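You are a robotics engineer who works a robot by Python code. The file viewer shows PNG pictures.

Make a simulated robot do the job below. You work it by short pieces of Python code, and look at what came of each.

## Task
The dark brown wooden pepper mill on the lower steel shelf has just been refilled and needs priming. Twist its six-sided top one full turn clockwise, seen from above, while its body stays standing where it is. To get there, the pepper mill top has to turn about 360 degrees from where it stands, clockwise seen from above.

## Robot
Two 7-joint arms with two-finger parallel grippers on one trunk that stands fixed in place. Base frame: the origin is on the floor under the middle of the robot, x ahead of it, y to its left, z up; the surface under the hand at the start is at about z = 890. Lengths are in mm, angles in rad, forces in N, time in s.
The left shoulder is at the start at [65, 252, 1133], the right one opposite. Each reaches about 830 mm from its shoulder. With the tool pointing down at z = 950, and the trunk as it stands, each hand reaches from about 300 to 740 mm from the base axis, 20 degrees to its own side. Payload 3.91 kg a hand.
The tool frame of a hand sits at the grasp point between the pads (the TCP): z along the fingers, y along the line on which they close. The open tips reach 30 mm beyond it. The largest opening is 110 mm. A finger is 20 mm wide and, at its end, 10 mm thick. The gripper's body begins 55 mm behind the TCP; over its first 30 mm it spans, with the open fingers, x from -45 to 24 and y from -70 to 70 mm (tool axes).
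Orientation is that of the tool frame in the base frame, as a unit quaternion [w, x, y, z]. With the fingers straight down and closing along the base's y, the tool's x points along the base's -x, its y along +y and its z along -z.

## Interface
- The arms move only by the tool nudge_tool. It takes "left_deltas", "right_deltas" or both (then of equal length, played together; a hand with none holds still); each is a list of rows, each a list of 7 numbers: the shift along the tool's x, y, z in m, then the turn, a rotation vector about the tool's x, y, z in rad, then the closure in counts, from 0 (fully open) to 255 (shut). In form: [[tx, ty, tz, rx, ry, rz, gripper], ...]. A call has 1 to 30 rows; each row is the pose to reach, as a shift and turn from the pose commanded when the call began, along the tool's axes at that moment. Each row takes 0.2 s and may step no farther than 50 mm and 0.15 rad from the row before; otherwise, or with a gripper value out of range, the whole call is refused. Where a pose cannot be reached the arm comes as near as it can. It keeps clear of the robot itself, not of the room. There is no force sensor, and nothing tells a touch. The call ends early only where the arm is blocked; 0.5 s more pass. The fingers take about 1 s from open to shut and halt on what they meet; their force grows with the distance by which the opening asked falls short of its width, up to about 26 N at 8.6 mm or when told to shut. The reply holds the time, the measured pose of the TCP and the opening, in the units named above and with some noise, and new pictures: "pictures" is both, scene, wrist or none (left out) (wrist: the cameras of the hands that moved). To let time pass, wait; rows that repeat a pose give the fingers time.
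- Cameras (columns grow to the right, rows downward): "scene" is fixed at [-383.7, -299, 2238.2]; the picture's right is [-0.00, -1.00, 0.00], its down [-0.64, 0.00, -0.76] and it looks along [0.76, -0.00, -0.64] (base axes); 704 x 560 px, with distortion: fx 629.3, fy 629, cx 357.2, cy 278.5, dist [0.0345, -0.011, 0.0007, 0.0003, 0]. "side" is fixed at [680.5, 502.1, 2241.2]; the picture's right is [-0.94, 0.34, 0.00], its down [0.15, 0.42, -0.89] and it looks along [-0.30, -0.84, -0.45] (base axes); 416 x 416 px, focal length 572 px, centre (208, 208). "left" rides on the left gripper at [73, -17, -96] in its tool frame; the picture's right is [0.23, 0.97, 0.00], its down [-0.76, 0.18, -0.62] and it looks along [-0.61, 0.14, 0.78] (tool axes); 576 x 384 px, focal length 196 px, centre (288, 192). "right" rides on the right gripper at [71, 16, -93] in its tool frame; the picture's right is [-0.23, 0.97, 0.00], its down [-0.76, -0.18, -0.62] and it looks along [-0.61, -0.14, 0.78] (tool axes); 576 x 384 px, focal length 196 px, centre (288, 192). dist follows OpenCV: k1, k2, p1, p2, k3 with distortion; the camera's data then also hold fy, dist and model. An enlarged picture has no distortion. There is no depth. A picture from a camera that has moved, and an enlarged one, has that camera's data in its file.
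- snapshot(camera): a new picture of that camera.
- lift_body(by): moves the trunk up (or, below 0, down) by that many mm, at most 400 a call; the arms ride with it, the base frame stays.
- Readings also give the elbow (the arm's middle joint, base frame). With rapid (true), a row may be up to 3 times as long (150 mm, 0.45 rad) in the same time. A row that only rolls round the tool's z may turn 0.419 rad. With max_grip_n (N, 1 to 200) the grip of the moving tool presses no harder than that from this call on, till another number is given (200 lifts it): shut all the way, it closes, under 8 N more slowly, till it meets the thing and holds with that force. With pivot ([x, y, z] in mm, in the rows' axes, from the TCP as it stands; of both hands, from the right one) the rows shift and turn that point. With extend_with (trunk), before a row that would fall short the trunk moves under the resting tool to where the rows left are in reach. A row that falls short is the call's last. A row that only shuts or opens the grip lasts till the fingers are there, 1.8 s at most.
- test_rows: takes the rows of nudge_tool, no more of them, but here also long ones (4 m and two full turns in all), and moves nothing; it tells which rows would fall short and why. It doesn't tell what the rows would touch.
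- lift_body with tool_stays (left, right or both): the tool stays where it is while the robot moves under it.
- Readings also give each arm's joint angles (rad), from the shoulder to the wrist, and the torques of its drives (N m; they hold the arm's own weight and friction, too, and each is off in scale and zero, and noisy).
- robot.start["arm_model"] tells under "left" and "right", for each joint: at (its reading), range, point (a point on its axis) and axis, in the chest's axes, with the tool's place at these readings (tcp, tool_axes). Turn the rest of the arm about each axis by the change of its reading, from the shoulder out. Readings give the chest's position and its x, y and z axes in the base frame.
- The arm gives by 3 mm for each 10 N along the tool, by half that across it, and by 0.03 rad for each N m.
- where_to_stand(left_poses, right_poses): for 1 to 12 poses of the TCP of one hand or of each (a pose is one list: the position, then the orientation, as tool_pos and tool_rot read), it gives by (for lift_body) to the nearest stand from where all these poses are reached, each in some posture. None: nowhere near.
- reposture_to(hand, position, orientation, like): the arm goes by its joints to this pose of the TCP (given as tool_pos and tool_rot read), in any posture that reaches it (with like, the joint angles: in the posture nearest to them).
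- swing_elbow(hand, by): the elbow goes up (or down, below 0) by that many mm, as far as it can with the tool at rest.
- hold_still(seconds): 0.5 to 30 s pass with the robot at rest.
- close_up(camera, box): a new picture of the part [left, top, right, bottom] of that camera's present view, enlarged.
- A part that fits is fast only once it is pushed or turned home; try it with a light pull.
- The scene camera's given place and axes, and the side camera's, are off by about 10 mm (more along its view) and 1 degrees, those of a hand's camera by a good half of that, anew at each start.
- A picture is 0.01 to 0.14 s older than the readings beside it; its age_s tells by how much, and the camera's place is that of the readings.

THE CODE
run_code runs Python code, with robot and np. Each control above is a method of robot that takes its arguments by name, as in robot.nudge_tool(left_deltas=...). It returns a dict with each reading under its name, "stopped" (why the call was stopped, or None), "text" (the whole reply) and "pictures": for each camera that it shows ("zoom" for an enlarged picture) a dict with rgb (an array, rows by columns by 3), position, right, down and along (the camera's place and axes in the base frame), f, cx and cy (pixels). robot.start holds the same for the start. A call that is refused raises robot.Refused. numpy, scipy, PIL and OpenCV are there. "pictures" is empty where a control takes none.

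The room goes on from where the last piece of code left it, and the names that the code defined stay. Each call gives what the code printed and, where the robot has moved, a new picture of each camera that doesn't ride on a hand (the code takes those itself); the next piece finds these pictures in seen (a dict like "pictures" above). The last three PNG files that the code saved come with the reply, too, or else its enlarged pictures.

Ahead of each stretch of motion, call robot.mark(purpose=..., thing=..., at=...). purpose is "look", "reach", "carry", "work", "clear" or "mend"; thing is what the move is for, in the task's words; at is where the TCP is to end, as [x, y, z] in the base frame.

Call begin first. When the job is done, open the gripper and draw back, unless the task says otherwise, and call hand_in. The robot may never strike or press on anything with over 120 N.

Request:
begin()

```text
The code runs in /workdir/runs/start0.
t: 0.0
left_tool_pos: [484.8, 251.9, 1314.2]
left_tool_rot: [0.0, 0.0, 1.0, 0.0]
left_finger_gap: 110.1
left_joint angles: [2.929, 0.559, -1.868, 1.21, -0.932, 2.011, -2.457]
left_joint torques: [15.36, -3.39, 4.36, -2.28, 0.16, -0.02, 0.14]
left_elbow: [258.7, 401.9, 1356.6]
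right_tool_pos: [464.1, -139.9, 1324.2]
right_tool_rot: [0.0, 0.001, 1.0, -0.001]
right_finger_gap: 110.2
right_joint angles: [2.868, 0.367, -1.681, 1.192, -0.894, 2.011, -2.203]
right_joint torques: [15.95, -0.83, 5.61, -4.15, 0.06, 0.02, -0.21]
right_elbow: [287.5, -340.8, 1364.7]
trunk travel left (down, up): [-396.0, 118.0]
chest position: [47.1, 0.0, 1140.9]
chest axes: [[0.8898, 0.0, -0.4563], [0.0, 1.0, 0.0], [0.4563, 0.0, 0.8898]]
at 0 s; pictures: scene, side
```

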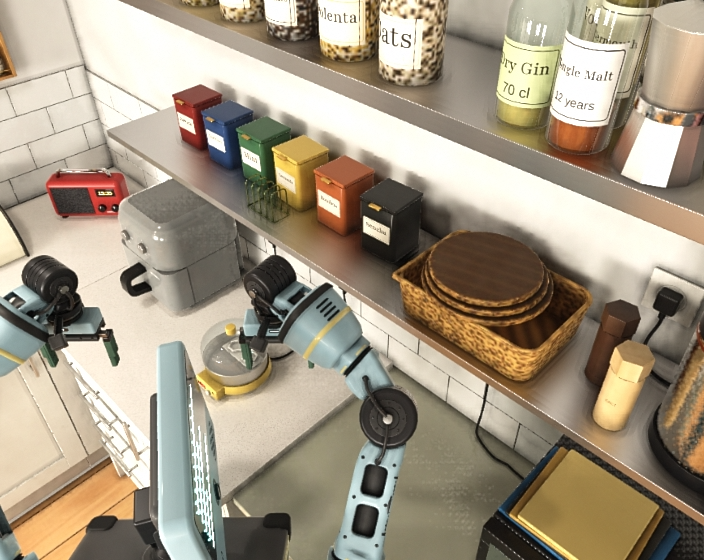

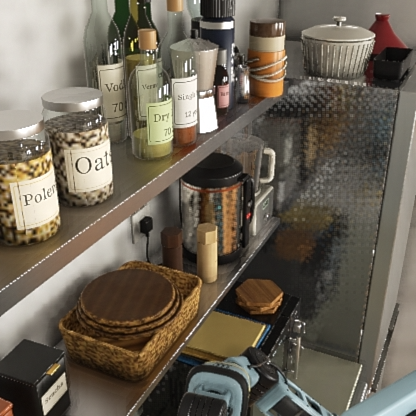

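```python
import json
print(robot.start.keys())
print(robot.start["arm_model"])
for k,v in robot.start['pictures'].items(): print(k,{a:b for a,b in v.items() if a!='rgb'})
from PIL import Image
a=robot.close_up(camera="scene",box=[560,280,700,440]); Image.fromarray(a['pictures']['zoom']['rgb']).save('a.png')
print({x:y for x,y in a['pictures']['zoom'].items() if x!='rgb'})
b=robot.close_up(camera="side",box=[140,205,240,305]); Image.fromarray(b['pictures']['zoom']['rgb']).save('b.png')
print({x:y for x,y in b['pictures']['zoom'].items() if x!='rgb'})
c=robot.snapshot(camera="right"); Image.fromarray(c['pictures']['right']['rgb']).save('c.png')
print({x:y for x,y in c['pictures']['right'].items() if x!='rgb'})
```

```text
dict_keys(['stopped', 'text', 't', 'left_tool_pos', 'left_tool_rot', 'left_finger_gap', 'left_joint angles', 'left_joint torques', 'left_elbow', 'right_tool_pos', 'right_tool_rot', 'right_finger_gap', 'right_joint angles', 'right_joint torques', 'right_elbow', 'trunk travel left (down, up)', 'chest position', 'chest axes', 'pictures', 'arm_model'])
{'left': {'at': [2.92866, 0.55868, -1.8668, 1.20951, -0.93131, 2.00992, -2.4583], 'range': [[-1.15192, 2.96706], [-0.40143, 2.56563], [-2.56563, 2.56563], [0.03491, 2.51327], [-2.86234, 2.86234], [-2.00713, 2.00713], [-3.00197, 3.00197]], 'point': [[20.0, 182.0, 0.0], [20.0, 252.0, 0.0], [37.9, 304.9, 82.7], [91.4, 404.1, 288.8], [134.6, 371.4, 376.2], [224.4, 252.1, 522.2], [249.5, 252.1, 473.3]], 'axis': [[0.0, -1.0, 0.0], [-0.9774, 0.0, 0.2113], [-0.1792, -0.5301, -0.8288], [0.9023, 0.2473, -0.3532], [-0.4302, 0.5713, -0.699], [0.5617, 0.7755, 0.2881], [-0.4567, 0.0003, 0.8896]], 'slides': [False, False, False, False, False, False, False], 'tcp': [311.2, 252.0, 353.2], 'tool_axes': [[-0.8896, -0.0001, -0.4567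], [0.0, 1.0, -0.0003], [0.4567, -0.0003, -0.8896]]}, 'right': {'at': [2.86688, 0.36565, -1.68058, 1.19276, -0.89326, 2.00992, -2.20191], 'range': [[-1.15192, 2.96706], [-0.40143, 2.56563], [-2.56563, 2.56563], [0.03491, 2.51327], [-2.86234, 2.86234], [-2.00713, 2.00713], [-3.00197, 3.00197]], 'point': [[20.0, -182.0, 0.0], [20.0, -252.0, 0.0], [45.3, -287.7, 89.7], [110.4, -343.2, 308.5], [142.8, -291.6, 391.3], [201.6, -138.9, 521.2], [226.7, -138.9, 472.3]], 'axis': [[0.0, -1.0, 0.0], [0.9625, 0.0, -0.2713], [0.2533, -0.3576, 0.8989], [-0.9461, 0.1023, 0.3073], [0.2811, 0.7307, 0.6221], [-0.7184, 0.59, -0.3684], [0.4564, 0.0, -0.8898]], 'slides': [False, False, False, False, False, False, False], 'tcp': [288.3, -138.9, 352.2], 'tool_axes': [[-0.8898, 0.0, -0.4564], [0.0, 1.0, 0.0001], [0.4564, 0.0, -0.8898]]}}
scene {'position': array([-383.7, -299. , 2238.2]), 'right': array([-0.0038, -1.    ,  0.    ]), 'down': array([-0.6445,  0.0024, -0.7646]), 'along': array([ 0.7646, -0.0029, -0.6445]), 'f': 629.3, 'cx': 357.2, 'cy': 278.5, 'fy': 629.0, 'dist': array([ 0.0345, -0.011 ,  0.0007,  0.0003,  0.    ]), 'model': 'radial', 'age_s': 0.085}
right {'position': array([ 392.1, -121.8, 1416.5]), 'right': array([2.292e-01, 9.734e-01, 4.000e-04]), 'down': array([ 0.7615, -0.1795,  0.6228]), 'along': array([ 0.6063, -0.1425, -0.7823]), 'f': 196.5, 'cx': 288.0, 'cy': 192.0, 'age_s': 0.073}
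left {'position': array([ 412.5,  236.7, 1408.3]), 'right': array([-2.275e-01,  9.737e-01,  5.000e-04]), 'down': array([0.7609, 0.1774, 0.6241]), 'along': array([ 0.6076,  0.1424, -0.7813]), 'f': 196.5, 'cx': 288.0, 'cy': 192.0, 'age_s': 0.093}
side {'position': array([ 680.5,  502.1, 2241.2]), 'right': array([-0.9408,  0.3389,  0.    ]), 'down': array([ 0.1518,  0.4214, -0.8941]), 'along': array([-0.303 , -0.8412, -0.4479]), 'f': 571.5, 'cx': 208.0, 'cy': 208.0, 'age_s': 0.105}
{'position': array([-383.7, -299. , 2238.2]), 'right': array([-0.0038, -1.    ,  0.    ]), 'down': array([-0.6445,  0.0024, -0.7646]), 'along': array([ 0.7646, -0.0029, -0.6445]), 'f': 2226.4, 'cx': -555.9, 'cy': -5.0, 'age_s': 0.085}
{'position': array([ 680.5,  502.1, 2241.2]), 'right': array([-0.9408,  0.3389,  0.    ]), 'down': array([ 0.1518,  0.4214, -0.8941]), 'along': array([-0.303 , -0.8412, -0.4479]), 'f': 2377.3, 'cx': 282.9, 'cy': 12.5, 'age_s': 0.105}
{'position': array([ 392.1, -121.8, 1416.5]), 'right': array([2.292e-01, 9.734e-01, 4.000e-04]), 'down': array([ 0.7615, -0.1795,  0.6228]), 'along': array([ 0.6063, -0.1425, -0.7823]), 'f': 196.5, 'cx': 288.0, 'cy': 192.0, 'age_s': 0.073}
at 0 s; pictures: a.png, b.png, c.png
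```

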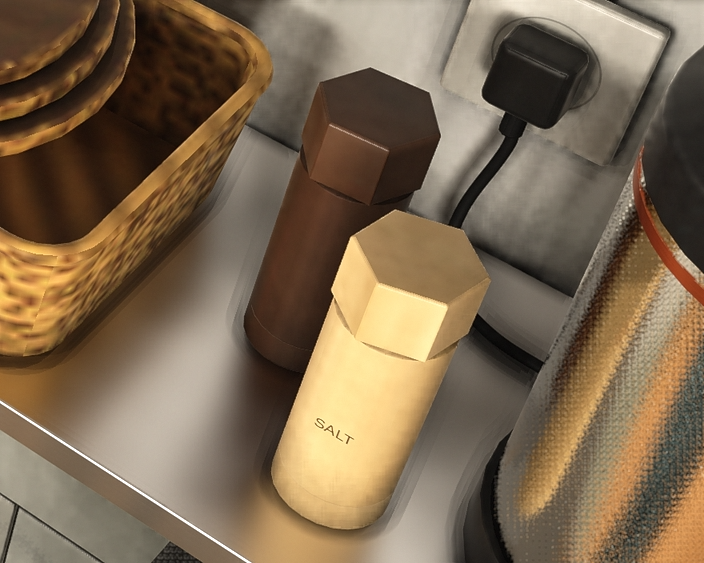

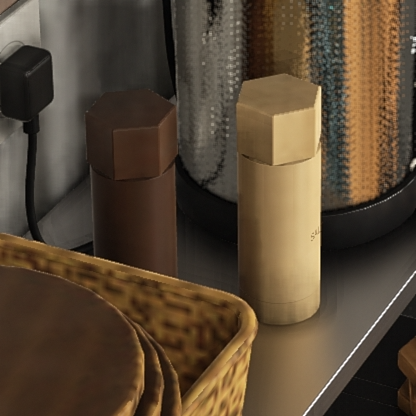

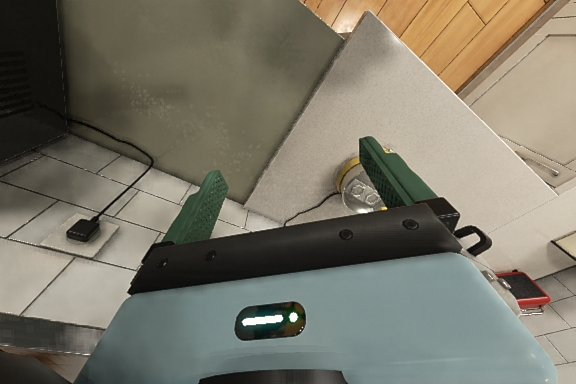

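```python
import cv2
from scipy.spatial.transform import Rotation as Rot
np.set_printoptions(precision=1,suppress=True,linewidth=160)
def ray(c,u,v):
    if 'dist' in c:
        K=np.array([[c['f'],0,c['cx']],[0,c['fy'],c['cy']],[0,0,1]])
        x,y=cv2.undistortPoints(np.array([[[u,v]]],float),K,np.array(c['dist']))[0,0]
    else:
        x,y=(u-c['cx'])/c['f'],(v-c['cy'])/c['f']
    d=x*np.array(c['right'])+y*np.array(c['down'])+np.array(c['along'])
    return np.array(c['position'],float),d/np.linalg.norm(d)
def tri(*obs):
    A=np.zeros((3,3));b=np.zeros(3);rs=[]
    for c,u,v in obs:
        p,d=ray(c,u,v);M=np.eye(3)-np.outer(d,d);A+=M;b+=M@p;rs.append((p,M))
    X=np.linalg.solve(A,b)
    return X,[round(float(np.linalg.norm(M@(X-p))),1) for p,M in rs]
def onz(c,u,v,z):
    p,d=ray(c,u,v);return p+d*(z-p[2])/d[2]
def proj(c,X):
    X=np.atleast_2d(X)-np.array(c['position'])
    x,y,z=X@c['right'],X@c['down'],X@c['along']
    x=x/z;y=y/z
    if 'dist' in c:
        k1,k2,p1,p2,k3=c['dist'];r2=x*x+y*y;s=1+k1*r2+k2*r2*r2
        x,y=x*s+2*p1*x*y+p2*(r2+2*x*x),y*s+p1*(r2+2*y*y)+2*p2*x*y
    return np.stack([c['f']*x+c['cx'],c.get('fy',c['f'])*y+c['cy']],-1)
A=a['pictures']['zoom'];B=b['pictures']['zoom']
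SC=robot.start['pictures']['scene'];SD=robot.start['pictures']['side']
print('pep top',tri((A,378,109),(B,131,109)))
print('salt top',tri((A,419,257),(B,280,94)))
print('salt bottom',tri((A,330,480),(B,280,302)))
X,_=tri((A,378,109),(B,131,109))
for uv in [(371,68),(430,93),(440,134),(388,149),(329,124),(319,84)]: print(onz(A,*uv,X[2]))
for uv in [(86,112),(102,93),(147,88),(175,105),(159,126),(113,130)]: print(onz(B,*uv,X[2]))
a2=robot.close_up(camera="scene",box=[380,180,704,500])['pictures']['zoom']; Image.fromarray(a2['rgb']).save('a.png')
b2=robot.close_up(camera="side",box=[40,130,300,390])['pictures']['zoom']; Image.fromarray(b2['rgb']).resize((832,832),Image.LANCZOS).save('b.png')
Image.fromarray(SC['rgb']).resize((1408,1120),Image.LANCZOS).save('c.png')
```

```text
pep top (array([ 342.9, -717.2, 1550.3]), [6.7, 6.7])
salt top (array([ 252.1, -704.5, 1550.5]), [7.0, 7.0])
salt bottom (array([ 252.9, -705.6, 1399.1]), [8.1, 8.1])
[ 378.5 -729.6 1550.3]
[ 361.4 -751.  1550.3]
[ 334.5 -746.3 1550.3]
[ 325.  -719.9 1550.3]
[ 341.1 -698.7 1550.3]
[ 367.7 -702.3 1550.3]
[ 369.1 -710.3 1550.3]
[ 353.6 -730.  1550.3]
[ 326.  -726.8 1550.3]
[ 316.4 -700.5 1550.3]
[ 333.  -679.1 1550.3]
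[ 360.  -683.8 1550.3]
at 0 s; pictures: a.png, b.png, c.png
```

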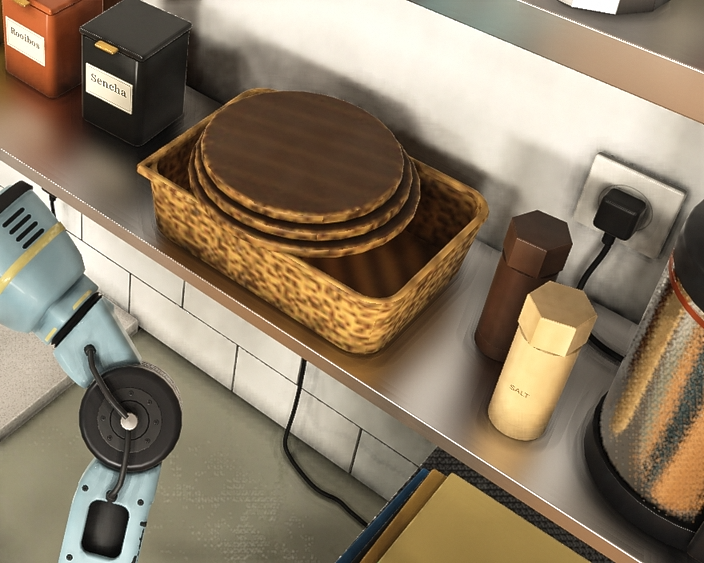

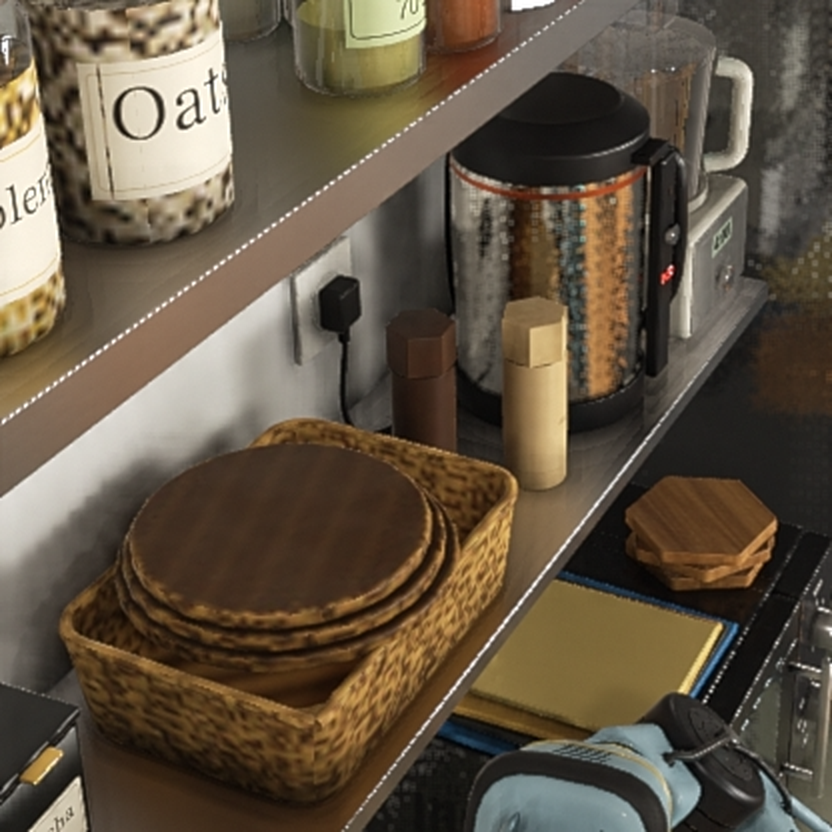

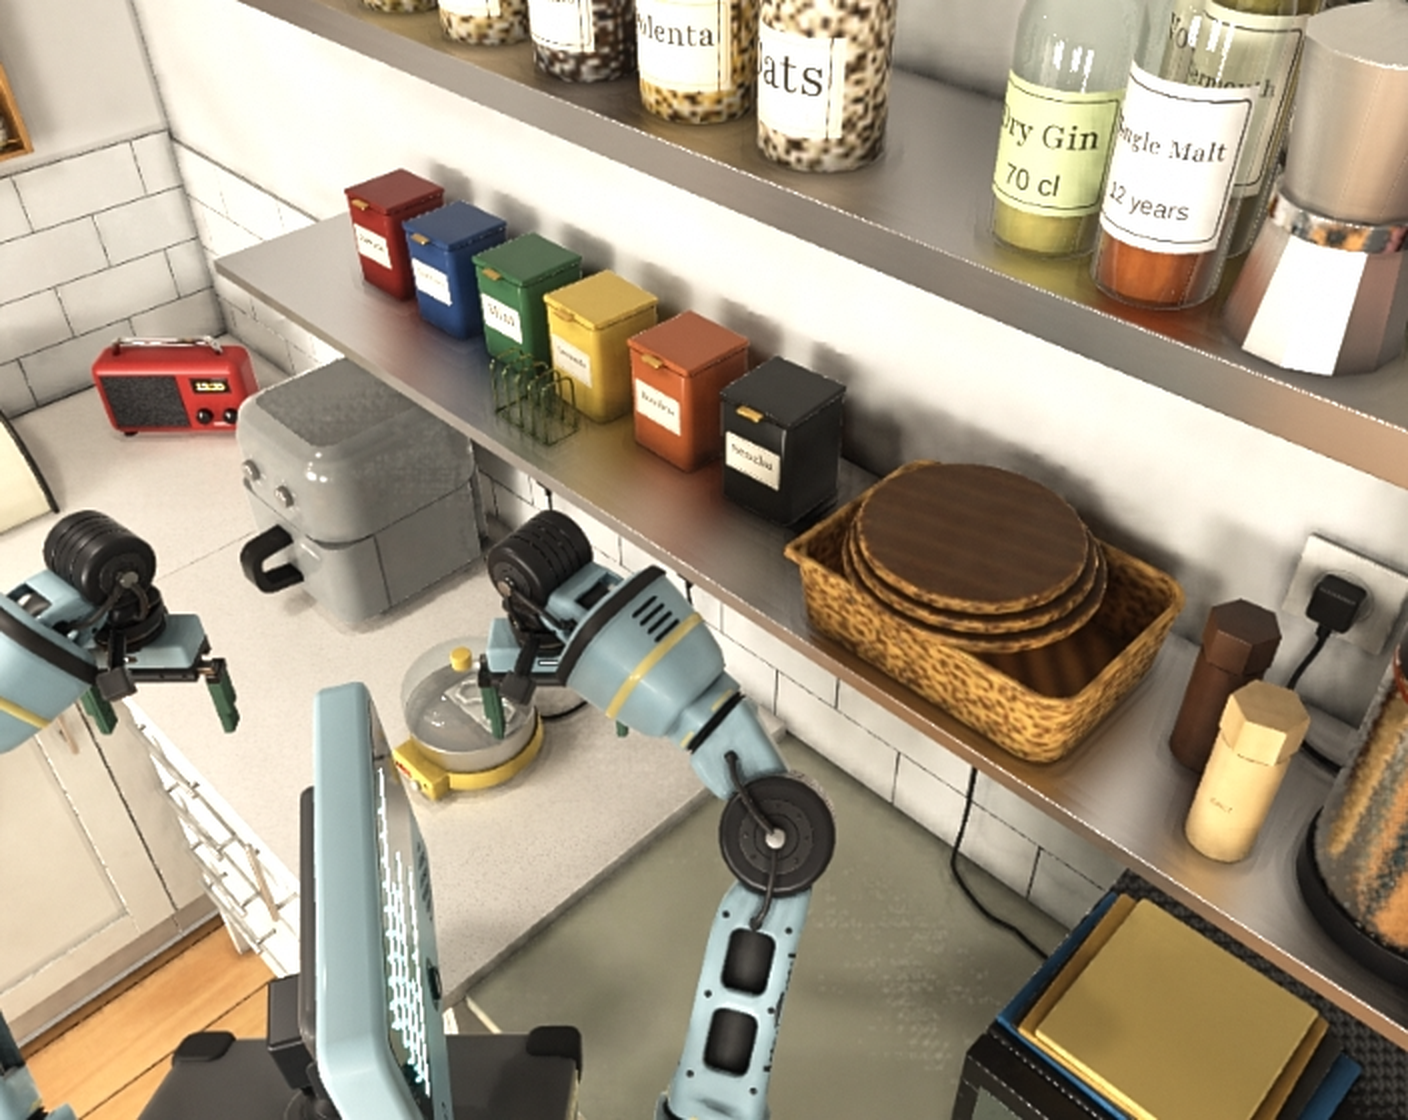

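```python
Z=1399
print('front edge lower (scene)')
E=[onz(SC,u/2,v/2,Z) for u,v in [(217,262),(560,486),(800,640),(1100,836),(1400,1030)]]
for e in E: print(e)
print('front edge lower (side)')
for u,v in [(345,830),(560,555),(765,290)]: print(onz(b2,u/2,v/2,Z))
print('back edge')
for u,v in [(345,212),(850,462),(1190,640)]: print(onz(SC,u/2,v/2,Z))
print(onz(A,245,127,Z),onz(A,570,297,Z))
# upper shelf front top edge
for z in (1700,1750,1780,1800,1820,1850):
    print(z,[onz(SC,u/2,v/2,z) for u,v in [(290,0),(900,232),(1405,428)]],[onz(b2,u/2,v/2,z) for u,v in [(0,422),(590,3)]])
print('gin base',tri((SC,525,118),(SD,153,150)))
print('oats base',tri((SC,411,74),(SD,85,192)))
print('plug',tri((A,535,80),(B,28,85)))
print('basket corner front near mill',tri((a2,380,304),(b2,512/2,480/2)))
print('basket corner back near mill',tri((a2,487,205),(b2,290/2,424/2)))
print('basket corner front left',tri((a2,140,168),(b2,312/2,722/2)))
print('plates top',tri((a2,303,156),(b2,280/2,530/2)))
```

```text
front edge lower (scene)
[1265.9  401.9 1399. ]
[ 734.7 -132.1 1399. ]
[ 488.  -384.4 1399. ]
[ 257.5 -616.  1399. ]
[  89.9 -786.8 1399. ]
front edge lower (side)
[ 501.2 -353.3 1399. ]
[ 272.7 -579.1 1399. ]
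[ -69.8 -920.2 1399. ]
back edge
[1430.1  256.9 1399. ]
[ 778.8 -457.4 1399. ]
[ 487.3 -756.5 1399. ]
[ 498.3 -740.  1399. ] [ 373.7 -869.1 1399. ]
1700 [array([1445. ,  277.1, 1700. ]), array([ 735.1, -480.1, 1700. ]), array([ 402.8, -818. , 1700. ])] [array([ 668.2, -414.3, 1700. ]), array([ 101.1, -966.6, 1700. ])]
1750 [array([1275.1,  223.6, 1750. ]), array([ 631.2, -463.3, 1750. ]), array([ 329.7, -769.8, 1750. ])] [array([ 669.3, -329.6, 1750. ]), array([ 154.7, -830.9, 1750. ])]
1780 [array([1173.1,  191.4, 1780. ]), array([ 568.8, -453.2, 1780. ]), array([ 285.9, -740.9, 1780. ])] [array([ 670. , -278.8, 1780. ]), array([ 186.8, -749.5, 1780. ])]
1800 [array([1105.2,  170. , 1800. ]), array([ 527.2, -446.5, 1800. ]), array([ 256.7, -721.6, 1800. ])] [array([ 670.4, -244.9, 1800. ]), array([ 208.2, -695.2, 1800. ])]
1820 [array([1037.2,  148.6, 1820. ]), array([ 485.6, -439.7, 1820. ]), array([ 227.4, -702.3, 1820. ])] [array([ 670.9, -211.1, 1820. ]), array([ 229.6, -640.9, 1820. ])]
1850 [array([ 935.3,  116.5, 1850. ]), array([ 423.3, -429.6, 1850. ]), array([ 183.6, -673.4, 1850. ])] [array([ 671.6, -160.3, 1850. ]), array([ 261.7, -559.5, 1850. ])]
gin base (array([ 424.9, -532.3, 1842. ]), [3.8, 3.8])
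oats base (array([ 581.6, -385.4, 1840.4]), [4.4, 4.4])
plug (array([ 384.6, -809.9, 1528.4]), [7.7, 7.7])
basket corner front near mill (array([ 315.9, -577.8, 1484.5]), [6.3, 6.3])
basket corner back near mill (array([ 452.5, -715.5, 1482.6]), [7.4, 7.4])
basket corner front left (array([ 516.8, -368.3, 1482.7]), [4.1, 4.1])
plates top (array([ 498.3, -533.4, 1512.2]), [5.3, 5.3])
at 0 s; pictures: none, as the robot has not moved
```

```python
M=np.array([343.,-717.,1537.])
def toolR(phi,th,up=True):
    p,t=np.radians(phi),np.radians(th)
    z=np.array([-np.cos(p)*np.cos(t),-np.sin(p)*np.cos(t),-np.sin(t)])
    x=np.array([-np.cos(p)*np.sin(t),-np.sin(p)*np.sin(t),np.cos(t)])*(1 if up else -1)
    return np.stack([x,np.cross(z,x),z],1)
def quat(R):
    q=Rot.from_matrix(R).as_quat();return [float(q[3]),float(q[0]),float(q[1]),float(q[2])]
def Rq(q): return Rot.from_quat([q[1],q[2],q[3],q[0]]).as_matrix()
def pose(phi,th,back=10,up=True,G=None):
    G=M if G is None else G
    R=toolR(phi,th,up);return G-back*R[:,2],R
def pl(p,R): return [float(v) for v in p]+quat(R)
r=robot.where_to_stand(right_poses=[pl(*pose(125,45))]);print(r)
r=robot.where_to_stand(left_poses=[pl(*pose(105,0,G=M-[0,0,60]))]);print(r['text'])
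```

```text
{'stopped': None, 'text': 'by: 100.0', 'by': 100.0, 'pictures': {}}
by: None
at 0 s; pictures: scene, side
```

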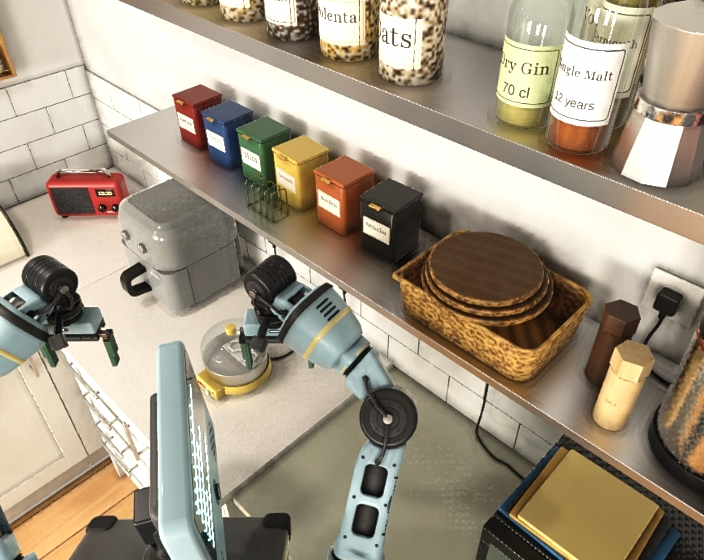

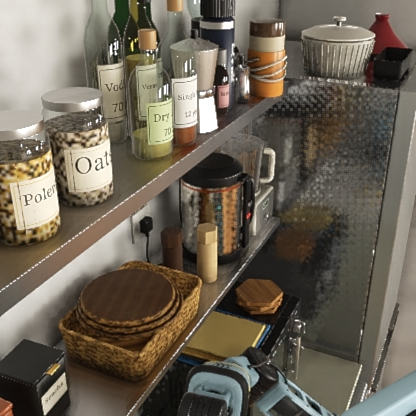

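```python
import time
t0=time.time()
for th in (0,20,35,45,55,70,90):
    row=[]
    for phi in (45,65,85,105,125,145,165,185):
        row.append(robot.where_to_stand(right_poses=[pl(*pose(phi,th))])['by'])
    print(th,row,round(time.time()-t0))
```

```text
0 [None, 100.0, 100.0, 100.0, 100.0, 100.0, 100.0, 100.0] 1
20 [None, None, 100.0, 100.0, 100.0, 100.0, 100.0, None] 3
35 [None, None, 100.0, 100.0, 100.0, 100.0, 100.0, None] 4
45 [None, None, None, None, 100.0, None, None, None] 5
55 [None, None, None, None, None, None, None, None] 7
70 [None, None, None, None, None, None, None, None] 8
90 [None, None, None, None, None, None, None, None] 9
at 0 s; pictures: scene, side
```

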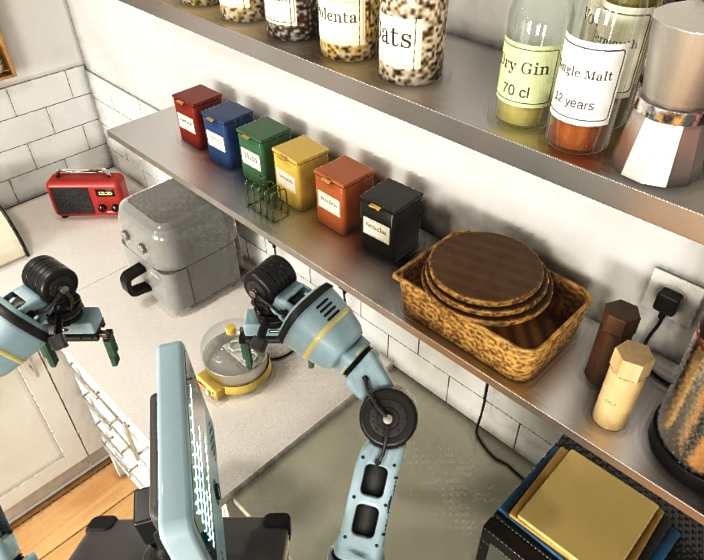

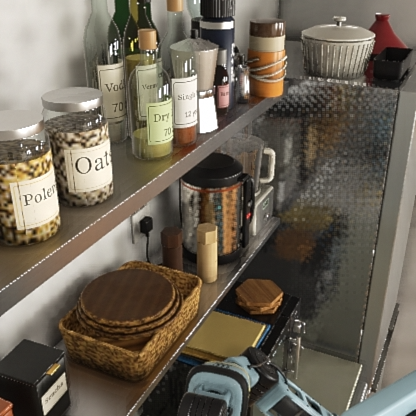

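```python
AM=robot.start['arm_model']['right']
q_at=np.array(AM['at']);RNG=np.array(AM['range']);PT=np.array(AM['point']);AX=np.array(AM['axis']);AX/=np.linalg.norm(AX,axis=1)[:,None]
TCP0=np.array(AM['tcp']);TR0=np.array(AM['tool_axes']).T
def fk(q,chest):
    cp,cR=chest
    R=cR.copy();t=cp.copy();pts=[];axs=[]
    for i in range(7):
        pts.append(R@PT[i]+t);axs.append(R@AX[i])
        Ri=Rot.from_rotvec(AX[i]*(q[i]-q_at[i])).as_matrix()
        t=t+R@(PT[i]-Ri@PT[i]);R=R@Ri
    return R@TCP0+t,R@TR0,np.array(pts),np.array(axs)
def chest_of(r): return np.array(r['chest position'],float),np.array(r['chest axes'],float).T
ch0=chest_of(robot.start);q0=np.array(robot.start['right_joint angles'])
p,R,pts,axs=fk(q0,ch0);print(p,np.round(R,3),pts)
for q4 in (0.035,0.1,0.2,0.3,0.4,0.6,0.8):
    q=q0.copy();q[3]=q4;pts=fk(q,ch0)[2];print(q4,np.linalg.norm(pts[5]-pts[1]))
# probe the boundary of reach for several directions
res=[]
for phi,th,dirv in [(125,0,(1,-1,0)),(180,0,(1,0,0)),(90,0,(0,-1,0)),(125,-40,(0.3,-0.4,1)),(180,-40,(1,0,1))]:
    R=toolR(phi,th);d=np.array(dirv,float);d/=np.linalg.norm(d)
    out=[]
    for L in (560,600,620,640,660,680,700,730,760):
        W=np.array([65,-252,1233.])+L*d+np.array([0,0,150.]) *(dirv[2]==0)
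        out.append((L,robot.where_to_stand(right_poses=[pl(W+190*R[:,2],R)])['by']))
    print(dirv,out)
```

```text
[ 464.4 -139.8 1323.3] [[-1.  0.  0.]
 [ 0.  1. -0.]
 [-0.  0. -1.]] [[  64.9 -182.  1131.8]
 [  64.9 -252.  1131.8]
 [ 128.2 -287.8 1200.1]
 [ 285.8 -343.6 1365.2]
 [ 352.4 -292.2 1424.2]
 [ 464.2 -139.8 1513.3]
 [ 464.2 -139.8 1458.3]]
0.035 640.9961594192016
0.1 642.2409705507954
0.2 642.8334480259616
0.3 641.821755970081
0.4 639.2084395893161
0.6 629.207204602417
0.8 612.9301803497829
(1, -1, 0) [(560, 100.0), (600, None), (620, None), (640, None), (660, None), (680, None), (700, None), (730, None), (760, None)]
(1, 0, 0) [(560, None), (600, None), (620, None), (640, None), (660, None), (680, None), (700, None), (730, None), (760, None)]
(0, -1, 0) [(560, 100.0), (600, None), (620, None), (640, None), (660, None), (680, None), (700, None), (730, None), (760, None)]
(0.3, -0.4, 1) [(560, 100.0), (600, 100.0), (620, None), (640, None), (660, None), (680, None), (700, None), (730, None), (760, None)]
(1, 0, 1) [(560, 100.0), (600, None), (620, None), (640, None), (660, None), (680, None), (700, None), (730, None), (760, None)]
at 0 s; pictures: scene, side
```

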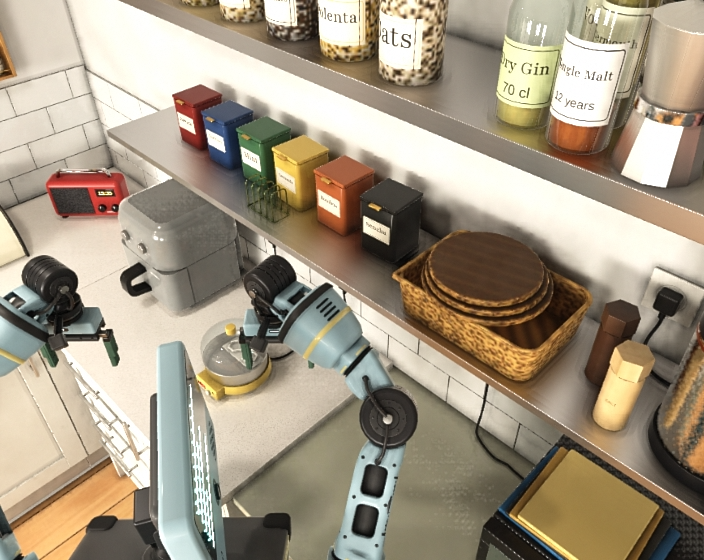

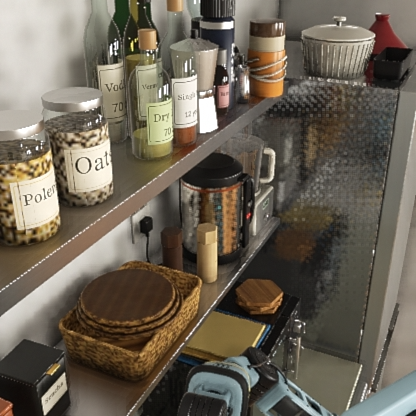

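```python
C0=np.array([30,-252,1233.]);Wb=[]
for az,el in [(0,45),(-45,45),(-90,45),(-45,70),(-45,25),(-110,35),(0,70)]:
    d=np.array([np.cos(np.radians(az))*np.cos(np.radians(el)),np.sin(np.radians(az))*np.cos(np.radians(el)),np.sin(np.radians(el))])
    R=toolR(az+180,-el+30)
    lo,hi=520,700;last=None
    for i in range(6):
        L=(lo+hi)/2;by=robot.where_to_stand(right_poses=[pl(C0+L*d+190*R[:,2],R)])['by']
        if by is None: hi=L
        else: lo=L;last=by
    print(az,el,lo,last);Wb.append(C0+(lo+hi)/2*d)
from scipy.optimize import least_squares
Wb=np.array(Wb)
s=least_squares(lambda v:np.linalg.norm(Wb-[v[0],-252,v[1]],axis=1)-v[2],[30,1233,630]);print(s.x,s.fun)
```

```text
0 45 610.0 100.0
-45 45 610.0 100.0
-90 45 615.625 100.0
-45 70 615.625 100.0
-45 25 607.1875 100.0
-110 35 618.4375 100.0
0 70 615.625 100.0
[  20.  1242.2  611.3] [ 0.9 -1.2 -0.6 -0.3  0.   0.6  0.7]
at 0 s; pictures: scene, side
```

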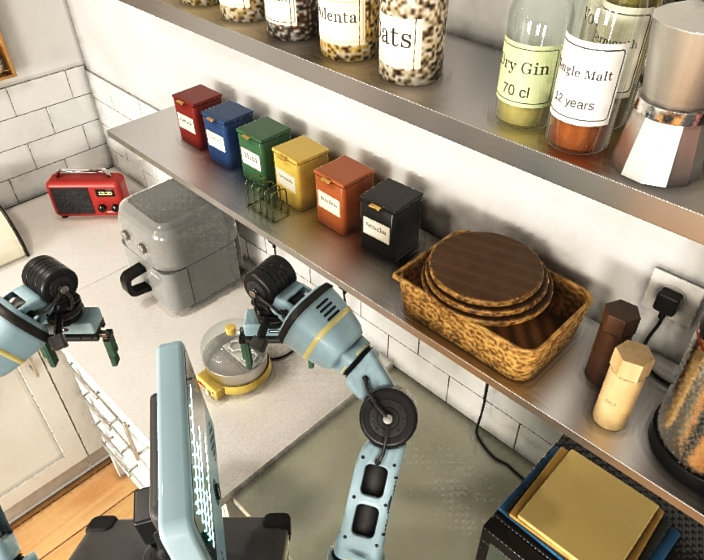

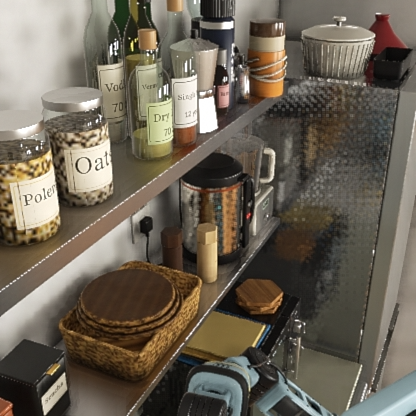

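```python
def zoom(cam,box,name=None,scale=1,gamma=1):
    z=robot.close_up(camera=cam,box=[float(v) for v in box])['pictures']['zoom']
    if name:
        im=z['rgb']
        if gamma!=1: im=(255*(im/255.)**gamma).astype(np.uint8)
        im=Image.fromarray(im)
        if scale!=1: im=im.resize((int(im.width*scale),int(im.height*scale)),Image.LANCZOS)
        im.save(name)
    return z
A0=zoom('scene',[560,294,677,392],'a.png',1.5,0.6)
B0=zoom('side',[155,215,225,285],'b.png',2,0.6)
zoom('scene',[0,245,150,375],'c.png',1.3);
```

```text
at 0 s; pictures: a.png, b.png, c.png
```

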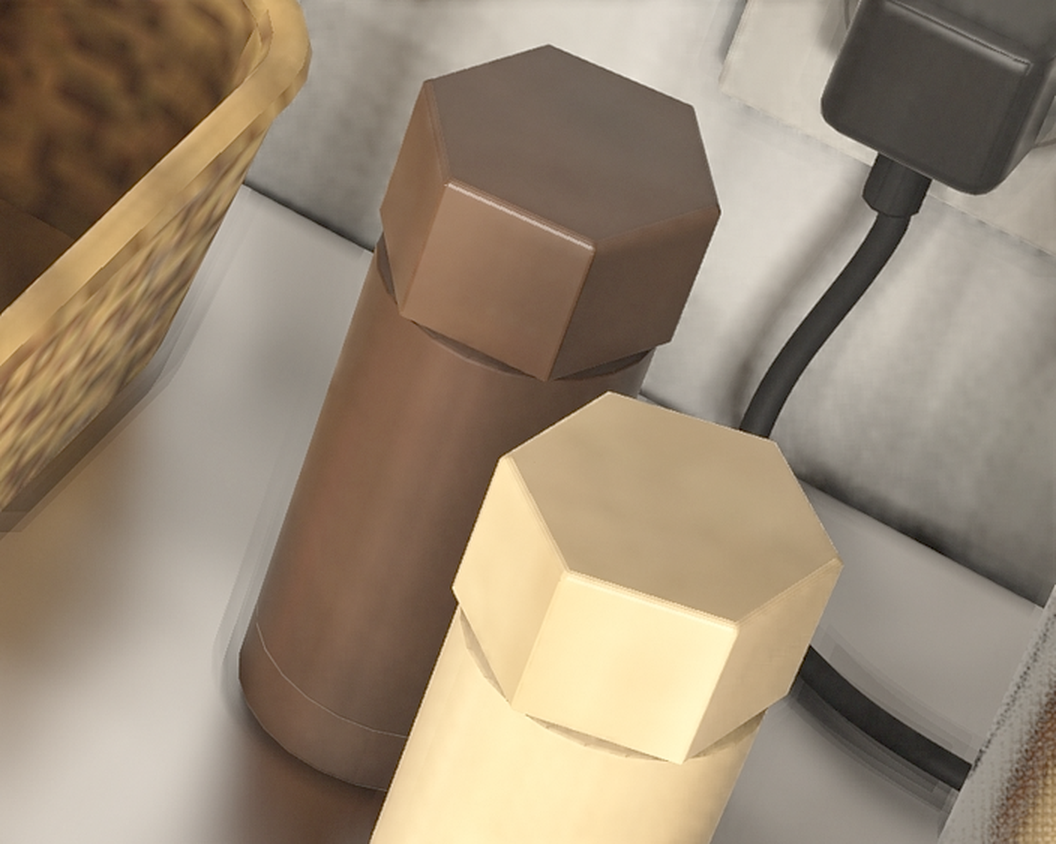

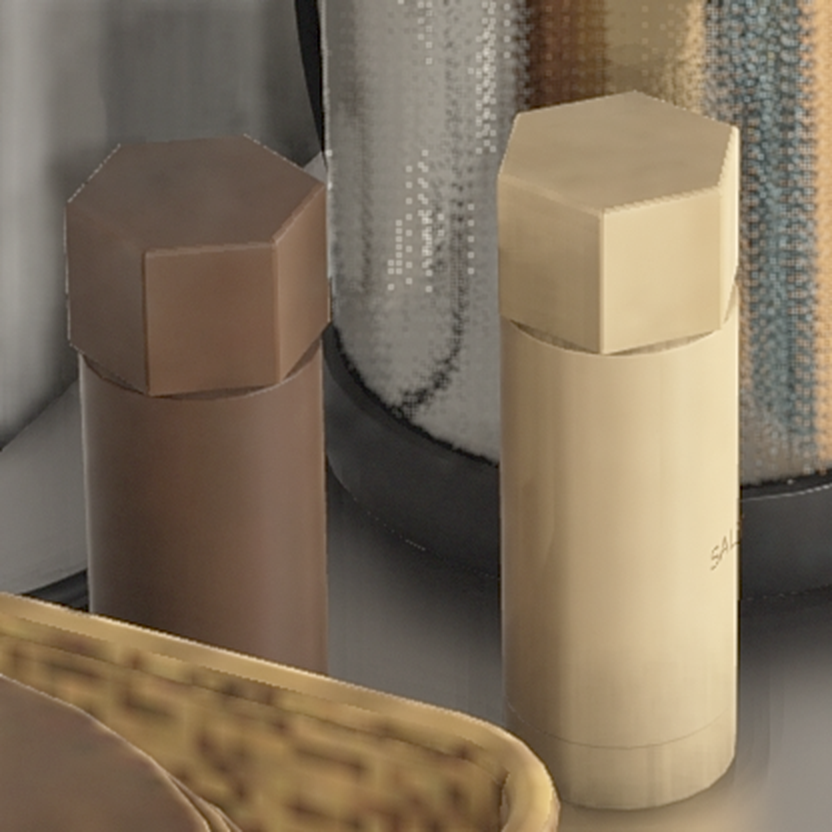

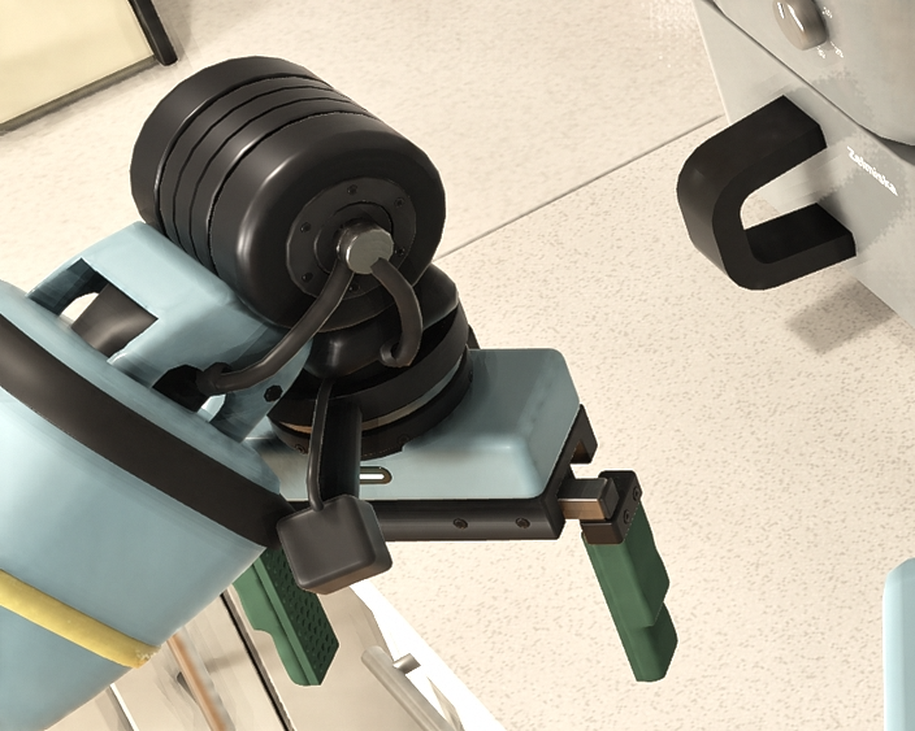

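```python
chT=(np.array([0,0,1259.]),np.eye(3))
def ik(p,R,qs,chest,w=0.02):
    def f(q):
        pp,RR,_,_=fk(q,chest)
        return np.concatenate([(pp-p)/100,Rot.from_matrix(RR@R.T).as_rotvec()*2,w*(q-qs)])
    s=least_squares(f,np.clip(qs,RNG[:,0]+1e-3,RNG[:,1]-1e-3),bounds=(RNG[:,0],RNG[:,1]))
    pp,RR,pts,_=fk(s.x,chest)
    return s.x,np.linalg.norm(pp-p),np.linalg.norm(Rot.from_matrix(RR@R.T).as_rotvec()),pts
np.set_printoptions(precision=2)
for th in (45,48,50):
  q=np.array([2.6,0.8,-1.2,0.5,-0.5,1.7,0.])
  for phi in (111,90,100,125,150,160,171):
    q,e,er,pts=ik(*pose(phi,th,15),q,chT,0.005)
    print(th,phi,q,round(e,1),round(er,3),pts[3],round(np.linalg.norm(pts[5]-pts[1])))
print('kettle base',[onz(SC,u,v,1399) for u,v in [(649,435),(660,465),(690,490)]],[onz(b2,u/2,v/2,1399) for u,v in [(570,432),(630,418),(460,405)]])
for uv in [(400,315),(548,380),(671,342)]:
    pass
X=onz(A0,594/1.5,248/1.5,1550.3)
for h in (30,32,34,36): print(h,proj(A0,X-[0,0,h])*1.5)
```

```text
45 111 [ 2.83  0.98 -2.11  0.92 -2.1   1.85  0.63] 0.0 0.0 [  97.21 -514.11 1451.35] 601
45 90 [ 2.71  0.84 -2.16  0.71 -2.17  1.91  0.86] 0.0 0.0 [ 136.13 -482.9  1470.81] 621
45 100 [ 2.78  0.91 -2.14  0.84 -2.14  1.88  0.76] 0.0 0.0 [ 114.52 -500.29 1461.68] 609
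45 125 [ 2.88  1.04 -2.05  0.95 -2.02  1.8   0.44] 0.0 0.0 [  83.   -526.15 1439.38] 597
45 150 [ 2.9   1.08 -1.95  0.83 -1.83  1.76  0.01] 0.0 0.0 [  74.98 -532.55 1432.  ] 610
45 160 [ 2.88  1.06 -1.91  0.7  -1.74  1.76 -0.19] 0.0 0.0 [  79.07 -527.98 1437.9 ] 622
45 171 [ 2.82  0.97 -1.86  0.44 -1.65  1.79 -0.48] 0.0 0.0 [  94.59 -510.17 1457.61] 638
48 111 [ 2.83  0.93 -2.16  0.82 -2.02  1.84  0.61] 0.0 0.0 [ 102.36 -503.85 1462.6 ] 611
48 90 [ 2.7   0.78 -2.22  0.59 -2.08  1.89  0.82] 0.0 0.0 [ 145.3  -469.84 1479.24] 630
48 100 [ 2.77  0.86 -2.19  0.73 -2.06  1.87  0.73] 0.0 0.0 [ 120.84 -489.23 1471.64] 619
48 125 [ 2.88  0.99 -2.11  0.85 -1.95  1.8   0.41] 0.0 0.0 [  87.73 -516.22 1452.03] 608
48 150 [ 2.89  1.02 -2.01  0.73 -1.78  1.77 -0.03] 0.0 0.0 [  81.54 -521.49 1446.74] 620
48 160 [ 2.86  0.99 -1.97  0.58 -1.7   1.78 -0.25] 0.0 0.0 [  88.4  -514.45 1454.19] 631
48 171 [ 2.77  0.84 -1.89  0.19 -1.64  1.81 -0.61] 1.6 0.007 [ 116.87 -481.54 1481.69] 643
50 111 [ 2.83  0.89 -2.2   0.74 -1.96  1.84  0.58] 0.0 0.0 [ 107.43 -496.03 1469.87] 618
50 90 [ 2.67  0.74 -2.26  0.48 -2.02  1.87  0.77] 0.0 0.0 [ 155.32 -458.53 1484.16] 636
50 100 [ 2.76  0.83 -2.23  0.65 -2.    1.86  0.7 ] 0.0 0.0 [ 127.15 -480.62 1477.89] 626
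50 125 [ 2.87  0.95 -2.15  0.78 -1.9   1.8   0.38] 0.0 0.0 [  92.37 -508.65 1460.38] 615
50 150 [ 2.88  0.98 -2.05  0.64 -1.74  1.78 -0.07] 0.0 0.0 [  87.93 -512.58 1456.85] 626
50 160 [ 2.84  0.93 -2.01  0.47 -1.66  1.79 -0.3 ] 0.0 0.0 [  98.36 -502.15 1466.23] 637
50 171 [ 2.77  0.84 -1.9   0.19 -1.64  1.82 -0.61] 4.4 0.02 [ 118.62 -479.96 1482.54] 643
kettle base [array([ 224.97, -764.21, 1399.  ]), array([ 170.61, -761.07, 1399.  ]), array([ 128.95, -788.9 , 1399.  ])] [array([ 202.96, -741.68, 1399.  ]), array([ 145.93, -745.2 , 1399.  ]), array([ 278.3 , -815.79, 1399.  ])]
30 [[549.58 364.98]]
32 [[546.68 372.61]]
34 [[543.79 380.22]]
36 [[540.9  387.82]]
at 0 s; pictures: none, as the robot has not moved
```

```python
robot.mark(purpose="reach",thing="pepper mill top",at=[340,-708,1549])
r=robot.lift_body(by=118)
print(r['text'])
```

```text
t: 2.0
left_tool_pos: [490.2, 251.9, 1430.4]
left_tool_rot: [-0.002, 0.0, 1.0, -0.001]
left_finger_gap: 110.1
left_joint angles: [2.475, 0.412, -1.89, 0.899, -1.012, 2.018, -2.642]
left_joint torques: [18.48, -1.95, 3.97, -1.69, 0.2, 0.14, 0.14]
left_elbow: [235.7, 358.5, 1471.8]
right_tool_pos: [468.9, -138.4, 1439.7]
right_tool_rot: [-0.001, 0.001, 1.0, -0.001]
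right_finger_gap: 110.2
right_joint angles: [2.457, 0.237, -1.759, 0.904, -0.967, 2.018, -2.407]
right_joint torques: [17.62, 0.16, 4.99, -4.13, 0.22, 0.04, -0.22]
right_elbow: [249.4, -303.3, 1480.0]
trunk travel left (down, up): [-514.0, 0.0]
chest position: [-12.8, -0.3, 1260.6]
chest axes: [[0.9915, 0.0, -0.1301], [0.0, 1.0, -0.0001], [0.1301, 0.0001, 0.9915]]
at 2 s; pictures: scene, side
```

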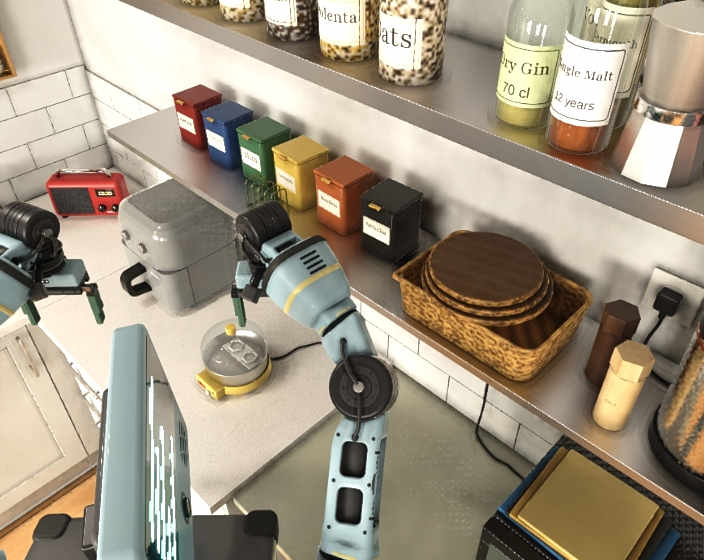

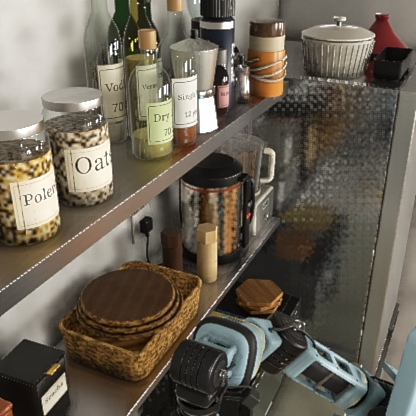

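```python
chT=chest_of(r);qn=np.array(r['right_joint angles'])
sh=fk(qn,chT)[2][1];print(sh)
for th in (42,45,48,50):
    print(th,[(phi,round(np.linalg.norm(pose(phi,th,15)[0]-190*toolR(phi,th)[:,2]-sh))) for phi in (85,90,95,111,150,155,160,171)])
# upper shelf underside from front face
def onw(c,u,v,w):
    p,d=ray(c,u,v);n=np.array([1,-1,0])/2**.5;return p+d*(w-p@n)/(d@n)
for u,v in [(900,232),(900,280),(1405,428),(1405,487)]: print(onw(SC,u/2,v/2,612))
for u,v in [(0,422),(0,497),(590,3),(590,45)]: print(onw(b2,u/2,v/2,598))
def rows_from(poses,grips,p0,R0):
    out=[]
    for (p,R),g in zip(poses,grips):
        out.append([float(v) for v in np.concatenate([R0.T@(p-p0)/1000,Rot.from_matrix(R0.T@R).as_rotvec(),[g]])])
    return out
def steps(rows):
    a=np.array([[0]*7]+rows,float)
    dp=np.linalg.norm(np.diff(a[:,:3],axis=0),axis=1)*1000
    Rs=Rot.from_rotvec(a[:,3:6]);dr=(Rs[:-1].inv()*Rs[1:]).magnitude()
    return dp.max(),dr.max()
def cur(r): return np.array(r['right_tool_pos'],float),Rq(r['right_tool_rot'])
def ease(n,a=0.25):
    t=np.linspace(0,1,401);v=np.minimum(1,np.minimum(t,1-t)/a);s=np.concatenate([[0],np.cumsum((v[1:]+v[:-1])/2)]);s/=s[-1]
    return np.interp(np.arange(1,n+1)/n,t,s)
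TH=47
Rp=toolR(111,TH);Pp=pose(111,TH,15)[0]+np.array([np.cos(np.radians(111))*85,np.sin(np.radians(111))*85,50])
qp,e,er,pts=ik(Pp,Rp,np.array([2.6,0.8,-2.0,0.9,-1.8,1.9,0.6]),chT,0.005);print(Pp,qp,e,er,pts[3],pts[5])
p0,R0=cur(r)
path=[]
for s in ease(22,0.2):
    q=qn+(qp-qn)*s;p,R,pts,_=fk(q,chT);path.append((p,R))
    print(p,round((p[0]-p[1])/1.414),R[:,2],pts[5],round((pts[5][0]-pts[5][1])/1.414))
```

```text
[   7.03 -252.3  1258.02]
42 [(85, 627), (90, 619), (95, 613), (111, 597), (150, 605), (155, 610), (160, 617), (171, 634)]
45 [(85, 635), (90, 628), (95, 622), (111, 607), (150, 615), (155, 620), (160, 626), (171, 642)]
48 [(85, 644), (90, 637), (95, 631), (111, 618), (150, 625), (155, 629), (160, 635), (171, 650)]
50 [(85, 650), (90, 643), (95, 638), (111, 625), (150, 631), (155, 636), (160, 641), (171, 656)]
[ 434.12 -431.38 1844.78]
[ 431.06 -434.44 1809.57]
[ 188.74 -676.76 1846.48]
[ 180.35 -685.15 1812.65]
[ 671.4  -174.3  1841.72]
[ 676.01 -169.69 1808.82]
[ 245.76 -599.94 1835.11]
[ 245.08 -600.62 1804.61]
[ 308.87 -628.1  1597.97] [ 2.97  0.82 -2.03  0.84 -2.06  2.01  0.65] 10.491241359216858 0.004100471006928385 [  93.91 -476.64 1489.93] [ 269.83 -513.06 1740.99]
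[ 468.45 -142.1  1439.38] 432 [ 0. -0. -1.] [ 467.88 -141.49 1629.32] 431
[ 470.64 -151.08 1444.03] 440 [ 0.02 -0.01 -1.  ] [ 466.01 -148.68 1633.9 ] 435
[ 473.85 -166.27 1451.85] 453 [ 0.06 -0.03 -1.  ] [ 462.65 -160.69 1641.38] 441
[ 477.34 -187.97 1462.94] 471 [ 0.1  -0.05 -0.99] [ 457.43 -177.61 1651.55] 449
[ 480.02 -215.35 1476.73] 492 [ 0.16 -0.09 -0.98] [ 450.21 -198.62 1663.57] 459
[ 480.85 -243.84 1490.75] 513 [ 0.2  -0.12 -0.97] [ 441.98 -220.15 1675.15] 468
[ 479.74 -272.81 1504.56] 532 [ 0.25 -0.16 -0.96] [ 432.93 -241.76 1686.01] 477
[ 476.69 -302.15 1518.  ] 551 [ 0.28 -0.2  -0.94] [ 423.1  -263.44 1696.07] 486
[ 471.71 -331.73 1530.92] 568 [ 0.31 -0.25 -0.92] [ 412.54 -285.14 1705.29] 493
[ 464.84 -361.42 1543.14] 584 [ 0.33 -0.29 -0.9 ] [ 401.32 -306.85 1713.63] 501
[ 456.14 -391.11 1554.54] 599 [ 0.35 -0.33 -0.88] [ 389.49 -328.53 1721.03] 508
[ 445.68 -420.66 1564.96] 613 [ 0.36 -0.37 -0.86] [ 377.12 -350.14 1727.46] 514
[ 433.56 -449.95 1574.29] 625 [ 0.36 -0.41 -0.83] [ 364.28 -371.66 1732.87] 520
[ 419.89 -478.87 1582.42] 636 [ 0.36 -0.45 -0.82] [ 351.02 -393.05 1737.25] 526
[ 404.79 -507.29 1589.25] 645 [ 0.35 -0.49 -0.8 ] [ 337.43 -414.29 1740.55] 532
[ 388.39 -535.11 1594.7 ] 653 [ 0.34 -0.53 -0.78] [ 323.57 -435.34 1742.76] 537
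[ 370.84 -562.22 1598.71] 660 [ 0.32 -0.56 -0.76] [ 309.53 -456.17 1743.87] 542
[ 352.63 -588.06 1601.2 ] 665 [ 0.3  -0.59 -0.75] [ 295.63 -476.37 1743.86] 546
[ 337.28 -608.36 1602.14] 669 [ 0.28 -0.61 -0.74] [ 284.33 -492.55 1743.07] 549
[ 326.04 -622.5  1602.22] 671 [ 0.26 -0.62 -0.74] [ 276.27 -503.98 1742.06] 552
[ 319.19 -630.82 1602.03] 672 [ 0.25 -0.63 -0.73] [ 271.44 -510.79 1741.28] 553
[ 316.89 -633.58 1601.93] 672 [ 0.25 -0.63 -0.73] [ 269.83 -513.06 1740.99] 554
at 2 s; pictures: none, as the robot has not moved
```

```python
M=np.array([345.,-715.,1540.])
def e2(phi): return np.array([np.cos(np.radians(phi)),np.sin(np.radians(phi)),0])
Rp=toolR(111,33);Pp=pose(111,33,15)[0]+e2(111)*100+[0,0,55]
qp,e,er,pts=ik(Pp,Rp,np.array([2.6,0.8,-2.0,0.9,-1.8,1.9,0.6]),chT,0.005);print(Pp,qp,e,er,pts[3],pts[5])
path=[];S=ease(22,0.2)
pa,Ra,_,_=fk(qn,chT)
for s in S:
    q=qn+(qp-qn)*s;p,R,pts,_=fk(q,chT)
    # slightly less bend at the wrist in mid way, and keep away from the shelf until high
    q[5]-=0.10*np.sin(np.pi*s);p,R,pts,_=fk(q,chT)
    p=p+(p0-pa)*(1-s)+np.array([-1,1,0])/2**.5*35*np.sin(np.pi*s)
    path.append((p,R))
    print(p,round((p[0]-p[1])/1.414),R[:,2])
path[-1]=(Pp,Rp)
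rows=rows_from(path,80*S,p0,R0);print(steps(rows))
t=robot.test_rows(right_deltas=rows);print(t['text'])
```

```text
[ 304.65 -609.9  1603.17] [ 2.97  0.98 -1.89  1.25 -2.28  2.01  0.76] 11.294540230601365 0.031386003803793215 [  78.77 -513.03 1454.33] [ 251.44 -467.35 1706.13]
[ 469.26 -140.77 1441.09] 431 [ 0.01 -0.   -1.  ]
[ 470.25 -147.95 1445.32] 437 [ 0.03 -0.01 -1.  ]
[ 471.53 -160.14 1452.54] 447 [ 0.08 -0.03 -1.  ]
[ 472.57 -177.75 1462.97] 460 [ 0.14 -0.06 -0.99]
[ 472.58 -200.37 1476.25] 476 [ 0.21 -0.09 -0.97]
[ 471.1  -224.5  1490.07] 492 [ 0.28 -0.13 -0.95]
[ 468.09 -249.72 1503.99] 508 [ 0.34 -0.18 -0.92]
[ 463.53 -276.01 1517.8 ] 523 [ 0.39 -0.22 -0.89]
[ 457.43 -303.32 1531.28] 538 [ 0.43 -0.27 -0.86]
[ 449.82 -331.53 1544.18] 553 [ 0.46 -0.33 -0.82]
[ 440.76 -360.52 1556.31] 567 [ 0.49 -0.38 -0.79]
[ 430.3  -390.12 1567.45] 580 [ 0.5  -0.43 -0.75]
[ 418.55 -420.12 1577.42] 593 [ 0.51 -0.49 -0.71]
[ 405.61 -450.31 1586.08] 605 [ 0.5  -0.54 -0.68]
[ 391.6  -480.44 1593.3 ] 617 [ 0.49 -0.59 -0.64]
[ 376.63 -510.25 1598.98] 627 [ 0.46 -0.64 -0.61]
[ 360.85 -539.5  1603.07] 637 [ 0.44 -0.68 -0.59]
[ 344.7  -567.43 1605.52] 645 [ 0.4  -0.72 -0.56]
[ 331.23 -589.32 1606.36] 651 [ 0.37 -0.75 -0.55]
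[ 321.43 -604.49 1606.34] 655 [ 0.35 -0.77 -0.54]
[ 315.5  -613.39 1606.09] 657 [ 0.33 -0.78 -0.53]
[ 313.51 -616.33 1605.97] 658 [ 0.33 -0.78 -0.53]
(np.float64(34.00350923220363), np.float64(0.24610460877234794))
right hand would fall short: row 16, 22 (row 16: joint 3, 6 at its end (1 is at the shoulder); short by 23.0 mm and 4.049 rad; another posture of the arm reaches the last pose; with extend_with the robot looks for a place from which the rows are in reach)
at 2 s; pictures: scene, side
```

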